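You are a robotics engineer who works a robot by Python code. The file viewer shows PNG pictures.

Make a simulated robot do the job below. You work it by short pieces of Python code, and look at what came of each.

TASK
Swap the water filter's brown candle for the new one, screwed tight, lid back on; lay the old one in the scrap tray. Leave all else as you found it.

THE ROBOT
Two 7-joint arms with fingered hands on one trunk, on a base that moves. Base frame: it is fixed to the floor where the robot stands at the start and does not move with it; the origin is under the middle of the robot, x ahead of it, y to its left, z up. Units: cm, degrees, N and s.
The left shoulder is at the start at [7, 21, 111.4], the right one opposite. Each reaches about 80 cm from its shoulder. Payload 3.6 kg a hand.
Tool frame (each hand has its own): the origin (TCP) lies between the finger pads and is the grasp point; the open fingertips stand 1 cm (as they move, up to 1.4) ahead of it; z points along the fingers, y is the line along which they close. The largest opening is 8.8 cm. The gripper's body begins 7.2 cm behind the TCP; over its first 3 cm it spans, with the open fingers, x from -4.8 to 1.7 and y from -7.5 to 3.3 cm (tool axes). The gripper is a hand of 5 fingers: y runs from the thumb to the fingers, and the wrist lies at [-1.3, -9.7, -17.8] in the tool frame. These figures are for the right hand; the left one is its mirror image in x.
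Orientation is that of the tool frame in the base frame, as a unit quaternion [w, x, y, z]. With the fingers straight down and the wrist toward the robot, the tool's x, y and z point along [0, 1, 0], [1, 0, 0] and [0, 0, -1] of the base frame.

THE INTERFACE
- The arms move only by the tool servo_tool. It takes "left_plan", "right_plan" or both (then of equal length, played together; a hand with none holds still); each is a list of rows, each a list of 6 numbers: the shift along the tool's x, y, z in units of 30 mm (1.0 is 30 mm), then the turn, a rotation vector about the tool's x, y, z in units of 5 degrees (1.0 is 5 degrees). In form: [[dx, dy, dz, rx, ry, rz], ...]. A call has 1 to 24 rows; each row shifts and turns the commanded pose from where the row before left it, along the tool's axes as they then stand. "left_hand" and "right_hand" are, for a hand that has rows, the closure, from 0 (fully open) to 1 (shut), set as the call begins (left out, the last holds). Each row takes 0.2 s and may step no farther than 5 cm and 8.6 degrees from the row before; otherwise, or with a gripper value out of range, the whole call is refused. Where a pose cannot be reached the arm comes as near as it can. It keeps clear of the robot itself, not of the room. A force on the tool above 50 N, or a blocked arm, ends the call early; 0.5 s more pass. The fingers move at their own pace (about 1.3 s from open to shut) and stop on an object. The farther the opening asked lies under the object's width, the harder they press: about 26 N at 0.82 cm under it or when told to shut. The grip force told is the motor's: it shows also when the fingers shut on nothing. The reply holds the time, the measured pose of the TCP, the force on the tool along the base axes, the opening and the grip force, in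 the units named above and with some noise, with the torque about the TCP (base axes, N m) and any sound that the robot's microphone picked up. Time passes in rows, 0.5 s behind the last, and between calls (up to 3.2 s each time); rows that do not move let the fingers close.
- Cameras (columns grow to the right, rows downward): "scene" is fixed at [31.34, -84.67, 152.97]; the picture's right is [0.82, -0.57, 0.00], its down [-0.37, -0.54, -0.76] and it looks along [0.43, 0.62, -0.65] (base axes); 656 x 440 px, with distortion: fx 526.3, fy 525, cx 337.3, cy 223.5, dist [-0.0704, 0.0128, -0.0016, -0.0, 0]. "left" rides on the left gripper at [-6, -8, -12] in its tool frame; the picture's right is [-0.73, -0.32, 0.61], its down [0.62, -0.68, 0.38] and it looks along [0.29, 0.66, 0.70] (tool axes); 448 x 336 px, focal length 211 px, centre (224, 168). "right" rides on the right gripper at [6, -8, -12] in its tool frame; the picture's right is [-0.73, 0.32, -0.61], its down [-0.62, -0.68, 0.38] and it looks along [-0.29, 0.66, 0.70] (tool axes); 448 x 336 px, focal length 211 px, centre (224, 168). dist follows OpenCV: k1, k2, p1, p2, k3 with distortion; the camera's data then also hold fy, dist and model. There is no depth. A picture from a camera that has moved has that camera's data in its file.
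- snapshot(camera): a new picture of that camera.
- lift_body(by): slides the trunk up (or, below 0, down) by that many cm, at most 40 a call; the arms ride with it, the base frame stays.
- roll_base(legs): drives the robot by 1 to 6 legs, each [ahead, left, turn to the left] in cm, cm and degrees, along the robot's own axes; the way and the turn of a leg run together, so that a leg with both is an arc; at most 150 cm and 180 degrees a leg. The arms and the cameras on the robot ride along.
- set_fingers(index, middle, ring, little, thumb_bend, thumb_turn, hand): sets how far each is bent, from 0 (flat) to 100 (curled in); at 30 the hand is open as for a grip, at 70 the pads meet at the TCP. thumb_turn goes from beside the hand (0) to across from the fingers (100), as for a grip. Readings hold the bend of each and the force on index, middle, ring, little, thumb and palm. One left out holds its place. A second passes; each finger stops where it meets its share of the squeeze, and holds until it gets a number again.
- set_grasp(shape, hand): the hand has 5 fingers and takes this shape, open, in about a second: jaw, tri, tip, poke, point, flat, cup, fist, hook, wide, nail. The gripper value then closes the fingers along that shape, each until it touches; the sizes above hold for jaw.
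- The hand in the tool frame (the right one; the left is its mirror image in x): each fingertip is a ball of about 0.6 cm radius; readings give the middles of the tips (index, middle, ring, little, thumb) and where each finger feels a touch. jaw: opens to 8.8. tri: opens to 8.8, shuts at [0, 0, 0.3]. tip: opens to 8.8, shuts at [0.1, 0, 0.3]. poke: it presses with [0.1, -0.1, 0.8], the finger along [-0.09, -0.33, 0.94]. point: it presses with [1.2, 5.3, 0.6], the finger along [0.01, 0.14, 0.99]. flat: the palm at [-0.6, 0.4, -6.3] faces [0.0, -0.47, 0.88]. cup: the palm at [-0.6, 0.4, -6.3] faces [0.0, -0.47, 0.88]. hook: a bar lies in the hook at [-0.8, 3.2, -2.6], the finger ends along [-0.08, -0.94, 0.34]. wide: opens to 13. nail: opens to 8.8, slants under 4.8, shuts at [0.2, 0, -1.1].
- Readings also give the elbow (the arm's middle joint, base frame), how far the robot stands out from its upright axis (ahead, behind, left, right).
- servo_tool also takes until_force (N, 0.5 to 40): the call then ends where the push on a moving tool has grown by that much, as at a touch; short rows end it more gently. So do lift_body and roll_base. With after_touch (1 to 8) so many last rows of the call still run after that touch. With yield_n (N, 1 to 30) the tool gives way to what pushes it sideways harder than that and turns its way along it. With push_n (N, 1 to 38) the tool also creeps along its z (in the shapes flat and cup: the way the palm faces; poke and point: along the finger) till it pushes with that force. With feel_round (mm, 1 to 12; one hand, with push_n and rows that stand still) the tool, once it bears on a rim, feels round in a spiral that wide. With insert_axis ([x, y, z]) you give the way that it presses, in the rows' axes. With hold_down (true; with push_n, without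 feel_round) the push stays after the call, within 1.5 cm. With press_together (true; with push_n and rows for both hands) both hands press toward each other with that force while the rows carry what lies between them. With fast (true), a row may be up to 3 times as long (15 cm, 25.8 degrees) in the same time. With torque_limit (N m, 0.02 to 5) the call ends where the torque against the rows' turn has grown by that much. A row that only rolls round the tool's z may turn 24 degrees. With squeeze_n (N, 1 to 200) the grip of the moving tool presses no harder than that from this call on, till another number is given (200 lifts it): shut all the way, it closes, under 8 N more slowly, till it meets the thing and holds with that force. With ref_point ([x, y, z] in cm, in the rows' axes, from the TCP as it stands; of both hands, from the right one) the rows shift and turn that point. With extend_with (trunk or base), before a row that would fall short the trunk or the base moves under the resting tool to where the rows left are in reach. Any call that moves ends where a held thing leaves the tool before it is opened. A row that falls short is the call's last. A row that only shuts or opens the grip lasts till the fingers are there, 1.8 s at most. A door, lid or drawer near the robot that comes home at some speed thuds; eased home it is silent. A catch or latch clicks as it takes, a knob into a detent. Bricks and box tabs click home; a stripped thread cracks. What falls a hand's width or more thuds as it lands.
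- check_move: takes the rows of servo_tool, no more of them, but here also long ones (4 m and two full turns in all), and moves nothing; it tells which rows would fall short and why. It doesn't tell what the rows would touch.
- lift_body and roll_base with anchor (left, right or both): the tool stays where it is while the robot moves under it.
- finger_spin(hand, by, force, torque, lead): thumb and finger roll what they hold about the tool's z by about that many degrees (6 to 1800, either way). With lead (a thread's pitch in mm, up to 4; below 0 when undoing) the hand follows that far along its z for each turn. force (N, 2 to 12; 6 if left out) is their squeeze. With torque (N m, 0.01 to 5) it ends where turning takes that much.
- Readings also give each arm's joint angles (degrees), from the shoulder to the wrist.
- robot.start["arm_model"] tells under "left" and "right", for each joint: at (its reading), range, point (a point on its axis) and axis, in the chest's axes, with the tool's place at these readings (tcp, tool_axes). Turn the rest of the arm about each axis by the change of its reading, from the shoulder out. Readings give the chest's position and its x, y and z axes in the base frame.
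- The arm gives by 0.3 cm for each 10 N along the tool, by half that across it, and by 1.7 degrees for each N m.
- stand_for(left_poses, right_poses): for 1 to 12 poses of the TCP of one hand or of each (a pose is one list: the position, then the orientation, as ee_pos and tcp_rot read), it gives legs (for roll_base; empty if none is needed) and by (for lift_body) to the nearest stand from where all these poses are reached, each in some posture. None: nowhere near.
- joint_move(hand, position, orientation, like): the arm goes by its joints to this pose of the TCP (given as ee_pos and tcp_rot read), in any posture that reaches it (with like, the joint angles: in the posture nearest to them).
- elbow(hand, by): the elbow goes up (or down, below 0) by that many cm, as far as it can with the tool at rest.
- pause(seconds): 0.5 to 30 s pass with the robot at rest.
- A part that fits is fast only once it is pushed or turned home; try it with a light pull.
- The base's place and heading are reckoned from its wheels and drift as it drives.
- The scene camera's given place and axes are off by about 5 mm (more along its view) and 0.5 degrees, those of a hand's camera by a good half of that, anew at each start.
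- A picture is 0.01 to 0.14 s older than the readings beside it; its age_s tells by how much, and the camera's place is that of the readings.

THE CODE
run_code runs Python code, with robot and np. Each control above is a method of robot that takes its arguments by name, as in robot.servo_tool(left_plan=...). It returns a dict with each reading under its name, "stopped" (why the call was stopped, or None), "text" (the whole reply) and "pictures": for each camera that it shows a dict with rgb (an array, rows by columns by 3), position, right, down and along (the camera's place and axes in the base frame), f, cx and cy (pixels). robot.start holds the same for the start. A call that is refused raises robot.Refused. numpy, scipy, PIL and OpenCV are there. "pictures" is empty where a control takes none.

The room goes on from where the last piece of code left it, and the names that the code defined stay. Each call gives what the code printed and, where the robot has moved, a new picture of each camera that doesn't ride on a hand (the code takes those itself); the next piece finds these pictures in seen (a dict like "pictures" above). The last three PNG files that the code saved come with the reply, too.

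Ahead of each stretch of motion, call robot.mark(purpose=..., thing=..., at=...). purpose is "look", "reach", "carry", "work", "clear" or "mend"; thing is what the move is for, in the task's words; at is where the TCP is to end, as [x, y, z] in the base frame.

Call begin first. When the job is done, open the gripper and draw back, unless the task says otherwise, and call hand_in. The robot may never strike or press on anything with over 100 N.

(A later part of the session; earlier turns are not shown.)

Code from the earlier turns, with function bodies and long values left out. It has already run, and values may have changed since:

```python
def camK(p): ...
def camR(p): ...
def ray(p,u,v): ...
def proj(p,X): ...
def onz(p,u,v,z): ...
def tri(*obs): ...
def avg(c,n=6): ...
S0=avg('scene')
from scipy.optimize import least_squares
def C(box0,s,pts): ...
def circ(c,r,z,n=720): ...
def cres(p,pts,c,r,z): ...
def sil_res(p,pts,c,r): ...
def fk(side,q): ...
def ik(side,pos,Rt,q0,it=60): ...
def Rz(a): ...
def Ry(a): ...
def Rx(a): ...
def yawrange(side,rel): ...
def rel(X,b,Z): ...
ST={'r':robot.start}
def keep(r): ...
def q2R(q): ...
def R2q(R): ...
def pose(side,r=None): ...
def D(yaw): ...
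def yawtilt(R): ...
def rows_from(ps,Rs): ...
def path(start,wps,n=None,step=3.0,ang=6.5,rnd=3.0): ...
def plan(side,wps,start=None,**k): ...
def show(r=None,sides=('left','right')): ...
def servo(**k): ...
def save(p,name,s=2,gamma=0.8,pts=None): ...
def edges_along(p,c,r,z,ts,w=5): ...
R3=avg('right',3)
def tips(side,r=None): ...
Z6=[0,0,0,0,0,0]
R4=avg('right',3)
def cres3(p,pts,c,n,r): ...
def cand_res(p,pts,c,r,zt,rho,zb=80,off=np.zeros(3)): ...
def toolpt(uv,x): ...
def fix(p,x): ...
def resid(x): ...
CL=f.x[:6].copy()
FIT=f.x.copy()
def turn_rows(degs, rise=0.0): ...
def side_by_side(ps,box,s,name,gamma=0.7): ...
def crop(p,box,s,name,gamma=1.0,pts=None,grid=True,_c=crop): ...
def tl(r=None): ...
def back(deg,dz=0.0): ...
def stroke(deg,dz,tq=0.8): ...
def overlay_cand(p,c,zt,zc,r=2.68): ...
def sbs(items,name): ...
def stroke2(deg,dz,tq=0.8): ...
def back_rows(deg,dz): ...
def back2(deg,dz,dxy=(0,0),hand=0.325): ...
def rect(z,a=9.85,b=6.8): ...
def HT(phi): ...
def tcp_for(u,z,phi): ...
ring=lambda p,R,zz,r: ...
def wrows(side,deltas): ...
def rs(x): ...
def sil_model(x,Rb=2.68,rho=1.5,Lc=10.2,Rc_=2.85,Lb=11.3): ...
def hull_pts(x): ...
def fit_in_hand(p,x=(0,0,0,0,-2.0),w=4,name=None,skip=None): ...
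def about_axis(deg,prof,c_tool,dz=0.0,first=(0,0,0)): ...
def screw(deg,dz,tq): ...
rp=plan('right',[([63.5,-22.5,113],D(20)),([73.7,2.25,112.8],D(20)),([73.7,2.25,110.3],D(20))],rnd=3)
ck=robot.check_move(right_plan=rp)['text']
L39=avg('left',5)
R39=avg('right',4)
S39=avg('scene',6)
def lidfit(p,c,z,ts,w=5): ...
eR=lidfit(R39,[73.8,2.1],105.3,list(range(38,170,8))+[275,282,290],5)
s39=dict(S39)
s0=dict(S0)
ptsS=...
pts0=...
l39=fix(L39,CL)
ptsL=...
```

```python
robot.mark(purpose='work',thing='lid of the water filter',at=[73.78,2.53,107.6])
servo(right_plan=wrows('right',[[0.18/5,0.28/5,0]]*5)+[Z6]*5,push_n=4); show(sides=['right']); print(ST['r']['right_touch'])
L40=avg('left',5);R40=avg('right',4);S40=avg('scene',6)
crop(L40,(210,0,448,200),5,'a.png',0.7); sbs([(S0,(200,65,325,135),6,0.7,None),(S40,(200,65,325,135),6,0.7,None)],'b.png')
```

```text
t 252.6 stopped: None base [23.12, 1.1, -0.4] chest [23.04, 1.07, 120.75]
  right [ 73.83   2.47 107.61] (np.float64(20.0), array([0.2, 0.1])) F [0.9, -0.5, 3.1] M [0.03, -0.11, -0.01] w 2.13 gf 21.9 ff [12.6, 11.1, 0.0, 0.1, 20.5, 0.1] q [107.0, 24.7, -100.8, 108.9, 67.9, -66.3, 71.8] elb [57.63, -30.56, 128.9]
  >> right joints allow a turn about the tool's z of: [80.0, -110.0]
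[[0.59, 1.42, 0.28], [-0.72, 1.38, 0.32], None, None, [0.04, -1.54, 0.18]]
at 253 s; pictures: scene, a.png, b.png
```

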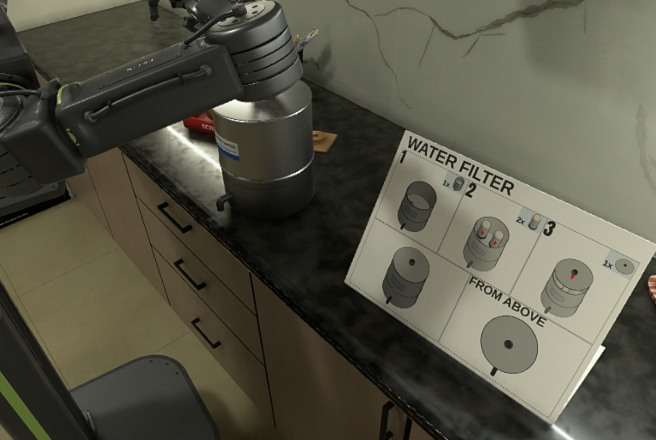

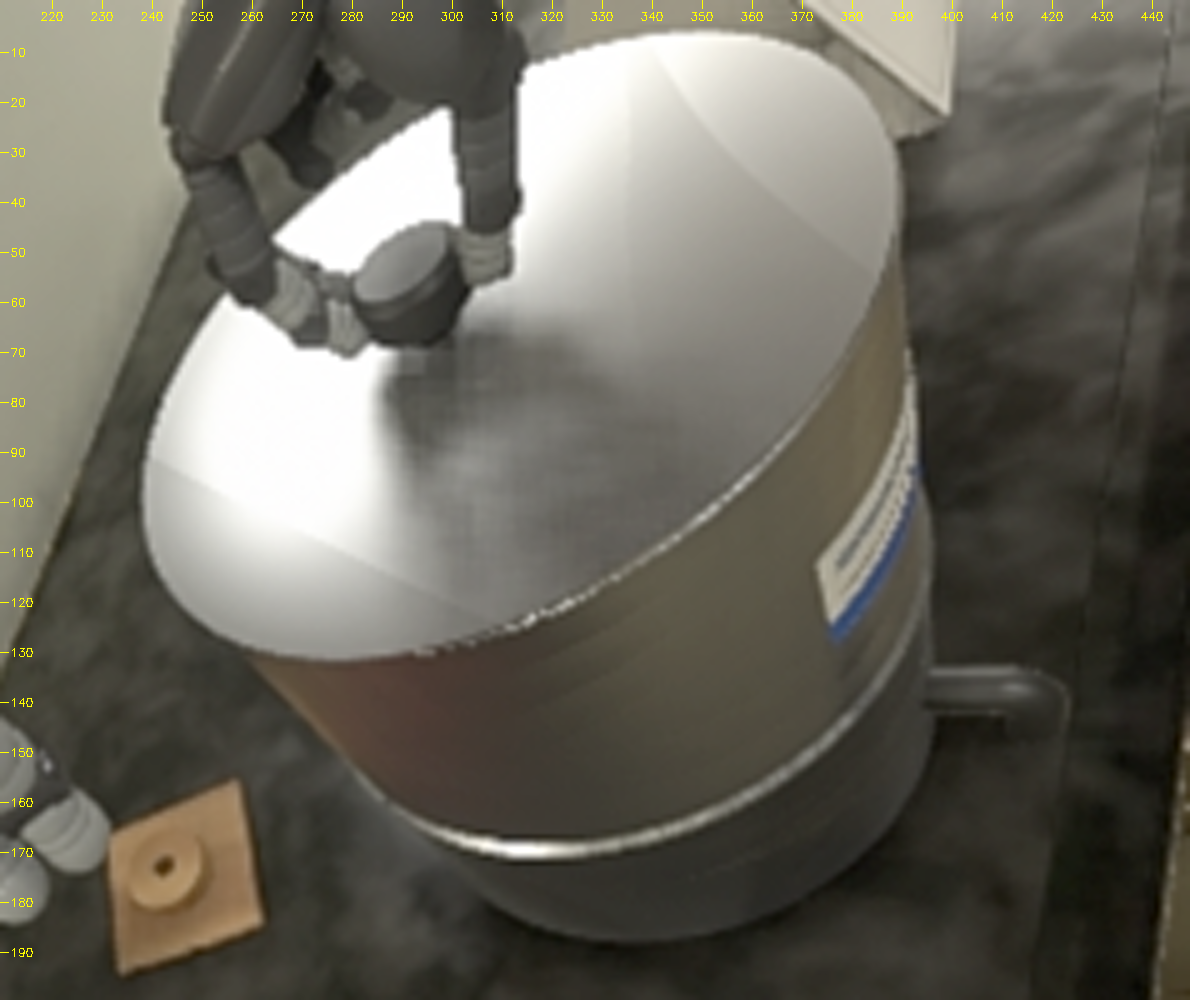

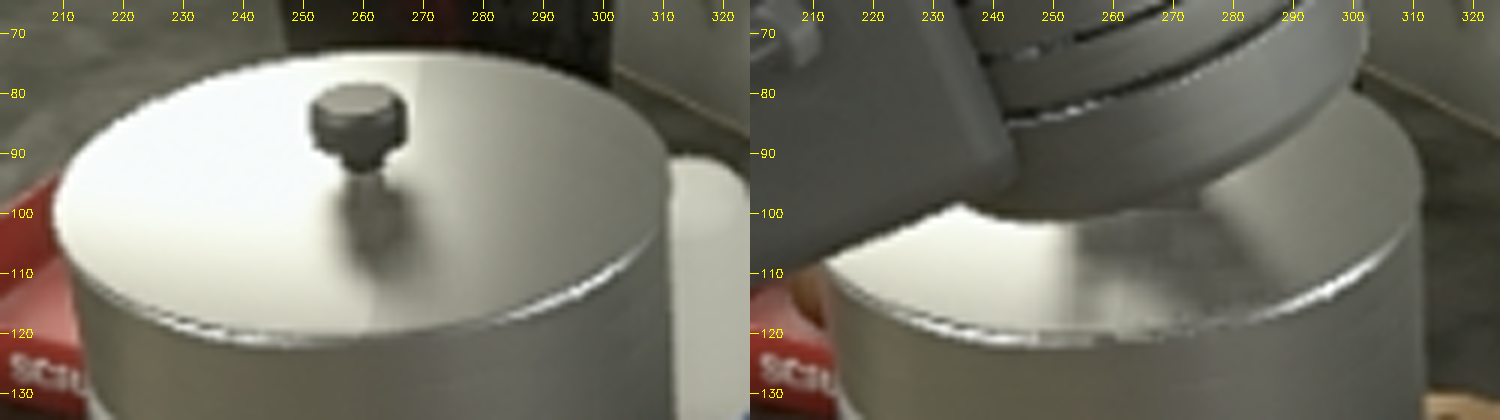

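```python
pr,Rr=pose('right')
rp=plan('right',[(pr+[0,0,6.5],D(20)),([64,-18,113],D(15)),([61,-25,102],D(10))],rnd=3.5)
ck=robot.check_move(right_plan=rp)['text']; print(len(rp),ck)
if ck.startswith('every'):
    robot.mark(purpose='clear',thing='lid of the water filter',at=[61,-25,102])
    servo(right_plan=[Z6]+rp,right_hand=0.0); show()
    L41=avg('left',5);S41=avg('scene',8)
    sbs([(S0,(170,20,350,230),4,0.7,None),(S41,(170,20,350,230),4,0.7,None)],'a.png'); save(L41,'b.png',s=3)
    sbs([(S0,(330,100,656,440),2,0.8,None),(S41,(330,100,656,440),2,0.8,None)],'c.png')
```

```text
17 right hand would fall short: row 15, 17 (row 15: joint 4 at its end (1 is at the shoulder); short by 2.9 cm and 1.0 degrees; the last pose is in reach with the trunk moved by 5.0 cm; with extend_with the robot looks for a place from which the rows are in reach)
right fingertips at the last pose, as now bent (base frame): [[62.5, -24.0, 101.4], [62.8, -25.5, 101.4], [60.9, -27.2, 107.2], [61.0, -28.2, 107.6], [59.1, -25.3, 101.5]]
at 253 s; pictures: scene
```

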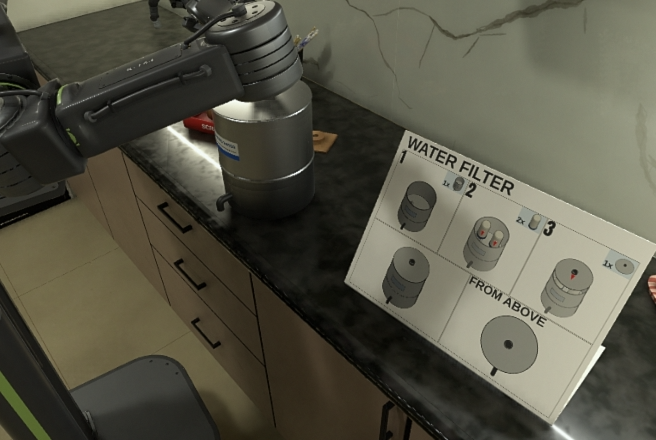

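```python
rp=plan('right',[(pr+[0,0,6.5],D(20)),([65,-21,113],D(20)),([62.5,-25,99],D(20))],rnd=3.5)
ck=robot.check_move(right_plan=rp)['text']; print(len(rp),ck)
if ck.startswith('every'):
    robot.mark(purpose='clear',thing='lid of the water filter',at=[62.5,-25,99])
    servo(right_plan=[Z6]+rp,right_hand=0.0); show()
    L41=avg('left',5);S41=avg('scene',8)
    sbs([(S0,(170,20,350,230),4,0.7,None),(S41,(170,20,350,230),4,0.7,None)],'a.png'); save(L41,'b.png',s=3)
    sbs([(S0,(330,100,656,440),2,0.8,None),(S41,(330,100,656,440),2,0.8,None)],'c.png')
```

```text
18 every row is in reach
right fingertips at the last pose, as now bent (base frame): [[63.8, -23.8, 98.4], [64.3, -25.2, 98.4], [62.8, -27.1, 104.2], [63.1, -28.1, 104.6], [60.6, -25.6, 98.5]]
t 259.6 stopped: None base [23.11, 1.1, -0.4] chest [23.03, 0.97, 120.91]
  left [ 66.36  23.46 115.07] (np.float64(-33.8), array([ 0.2, -0.1])) F [-1.0, 0.5, 0.3] M [-0.04, 0.0, 0.0] w 6.14 gf 0.0 ff [0.0, 0.1, 0.0, 0.0, 0.0, 0.0] q [140.8, 72.9, -121.8, 126.4, 99.5, -60.4, 19.3] elb [38.42, 50.71, 128.78]
  right [ 62.44 -25.14  98.55] (np.float64(20.0), array([ 0. , -0.2])) F [0.0, 0.5, 0.0] M [0.01, 0.0, 0.03] w 8.72 gf 0.0 ff [0.0, 0.0, 0.0, 0.0, 0.1, 0.0] q [101.0, 87.6, -111.8, 139.9, 57.9, -52.9, 42.0] elb [33.95, -50.54, 120.59]
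  >> right joints allow a turn about the tool's z of: [20.0, -140.0]
at 260 s; pictures: scene, a.png, b.png, c.png
```

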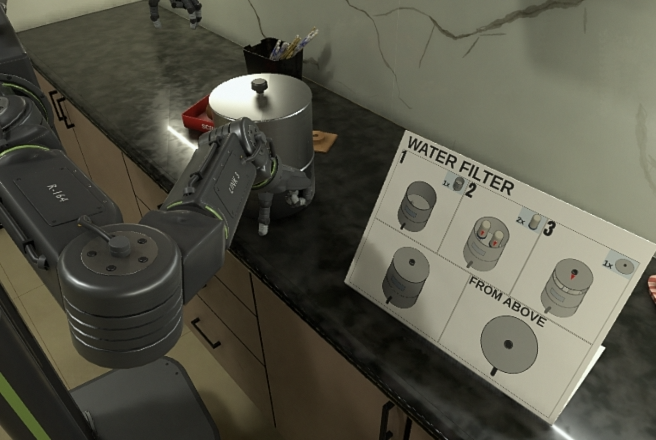

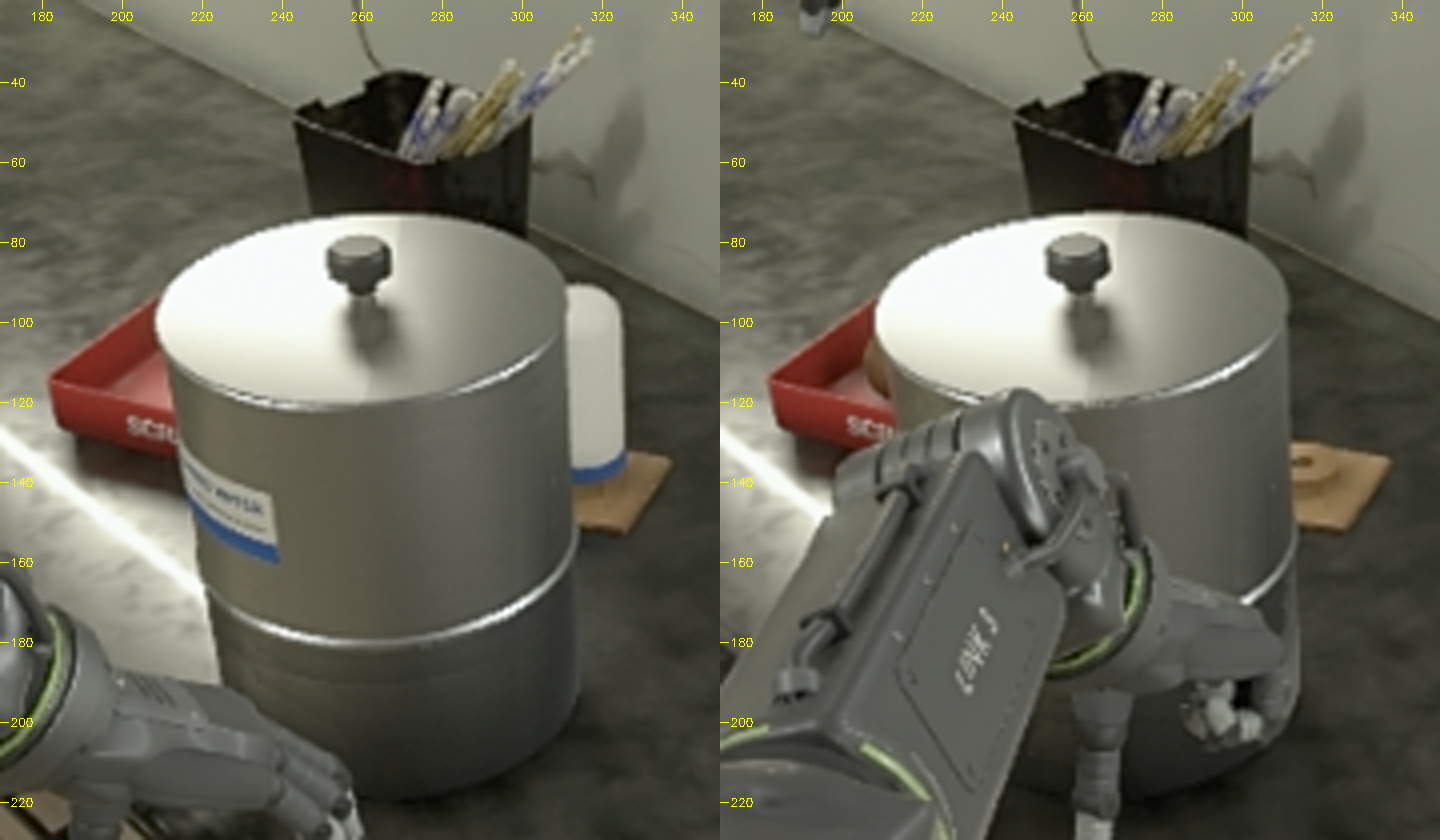

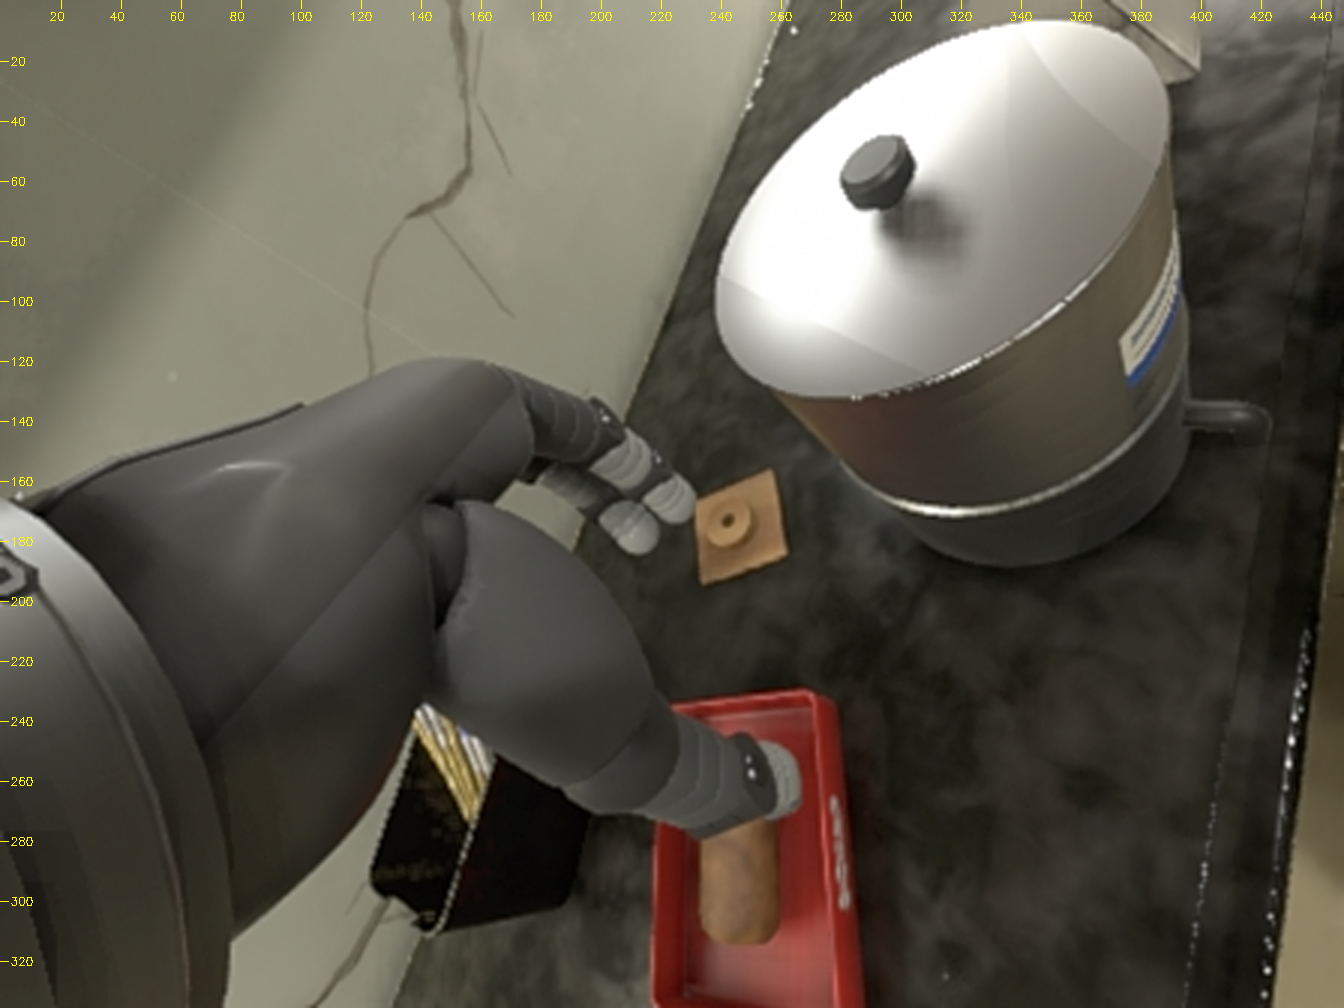

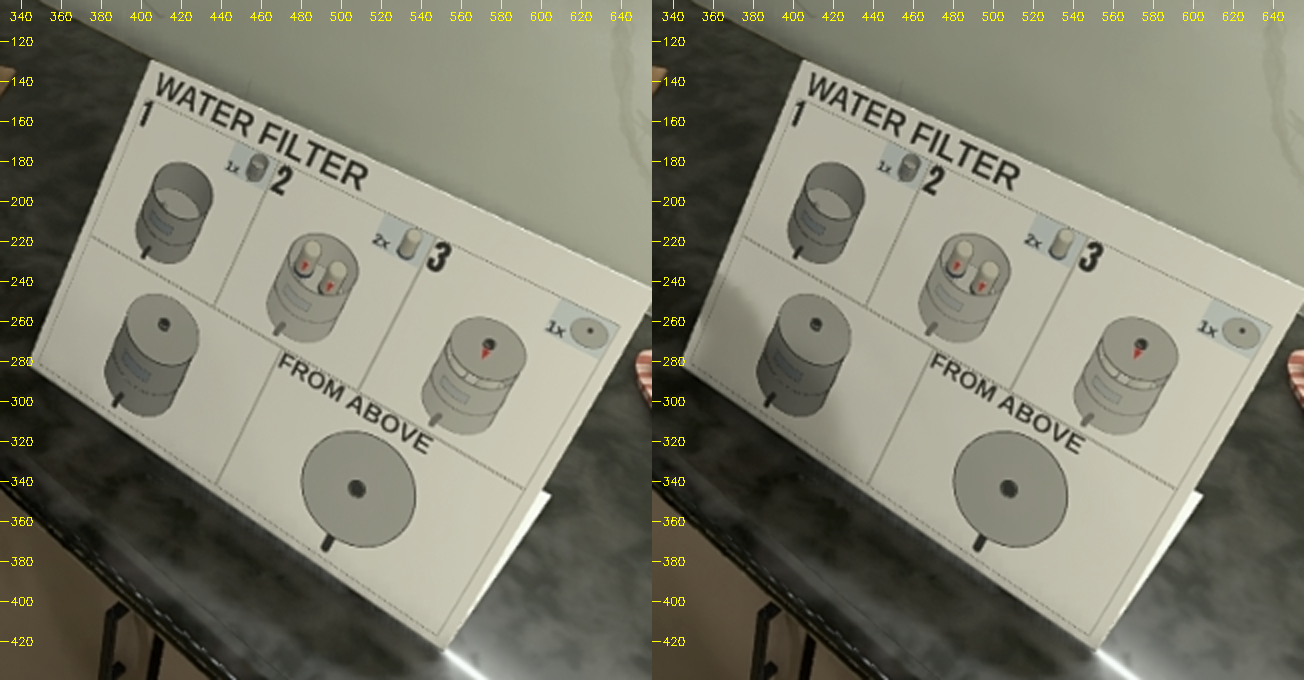

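Request:
hand_in()

```text
Handed in.
```

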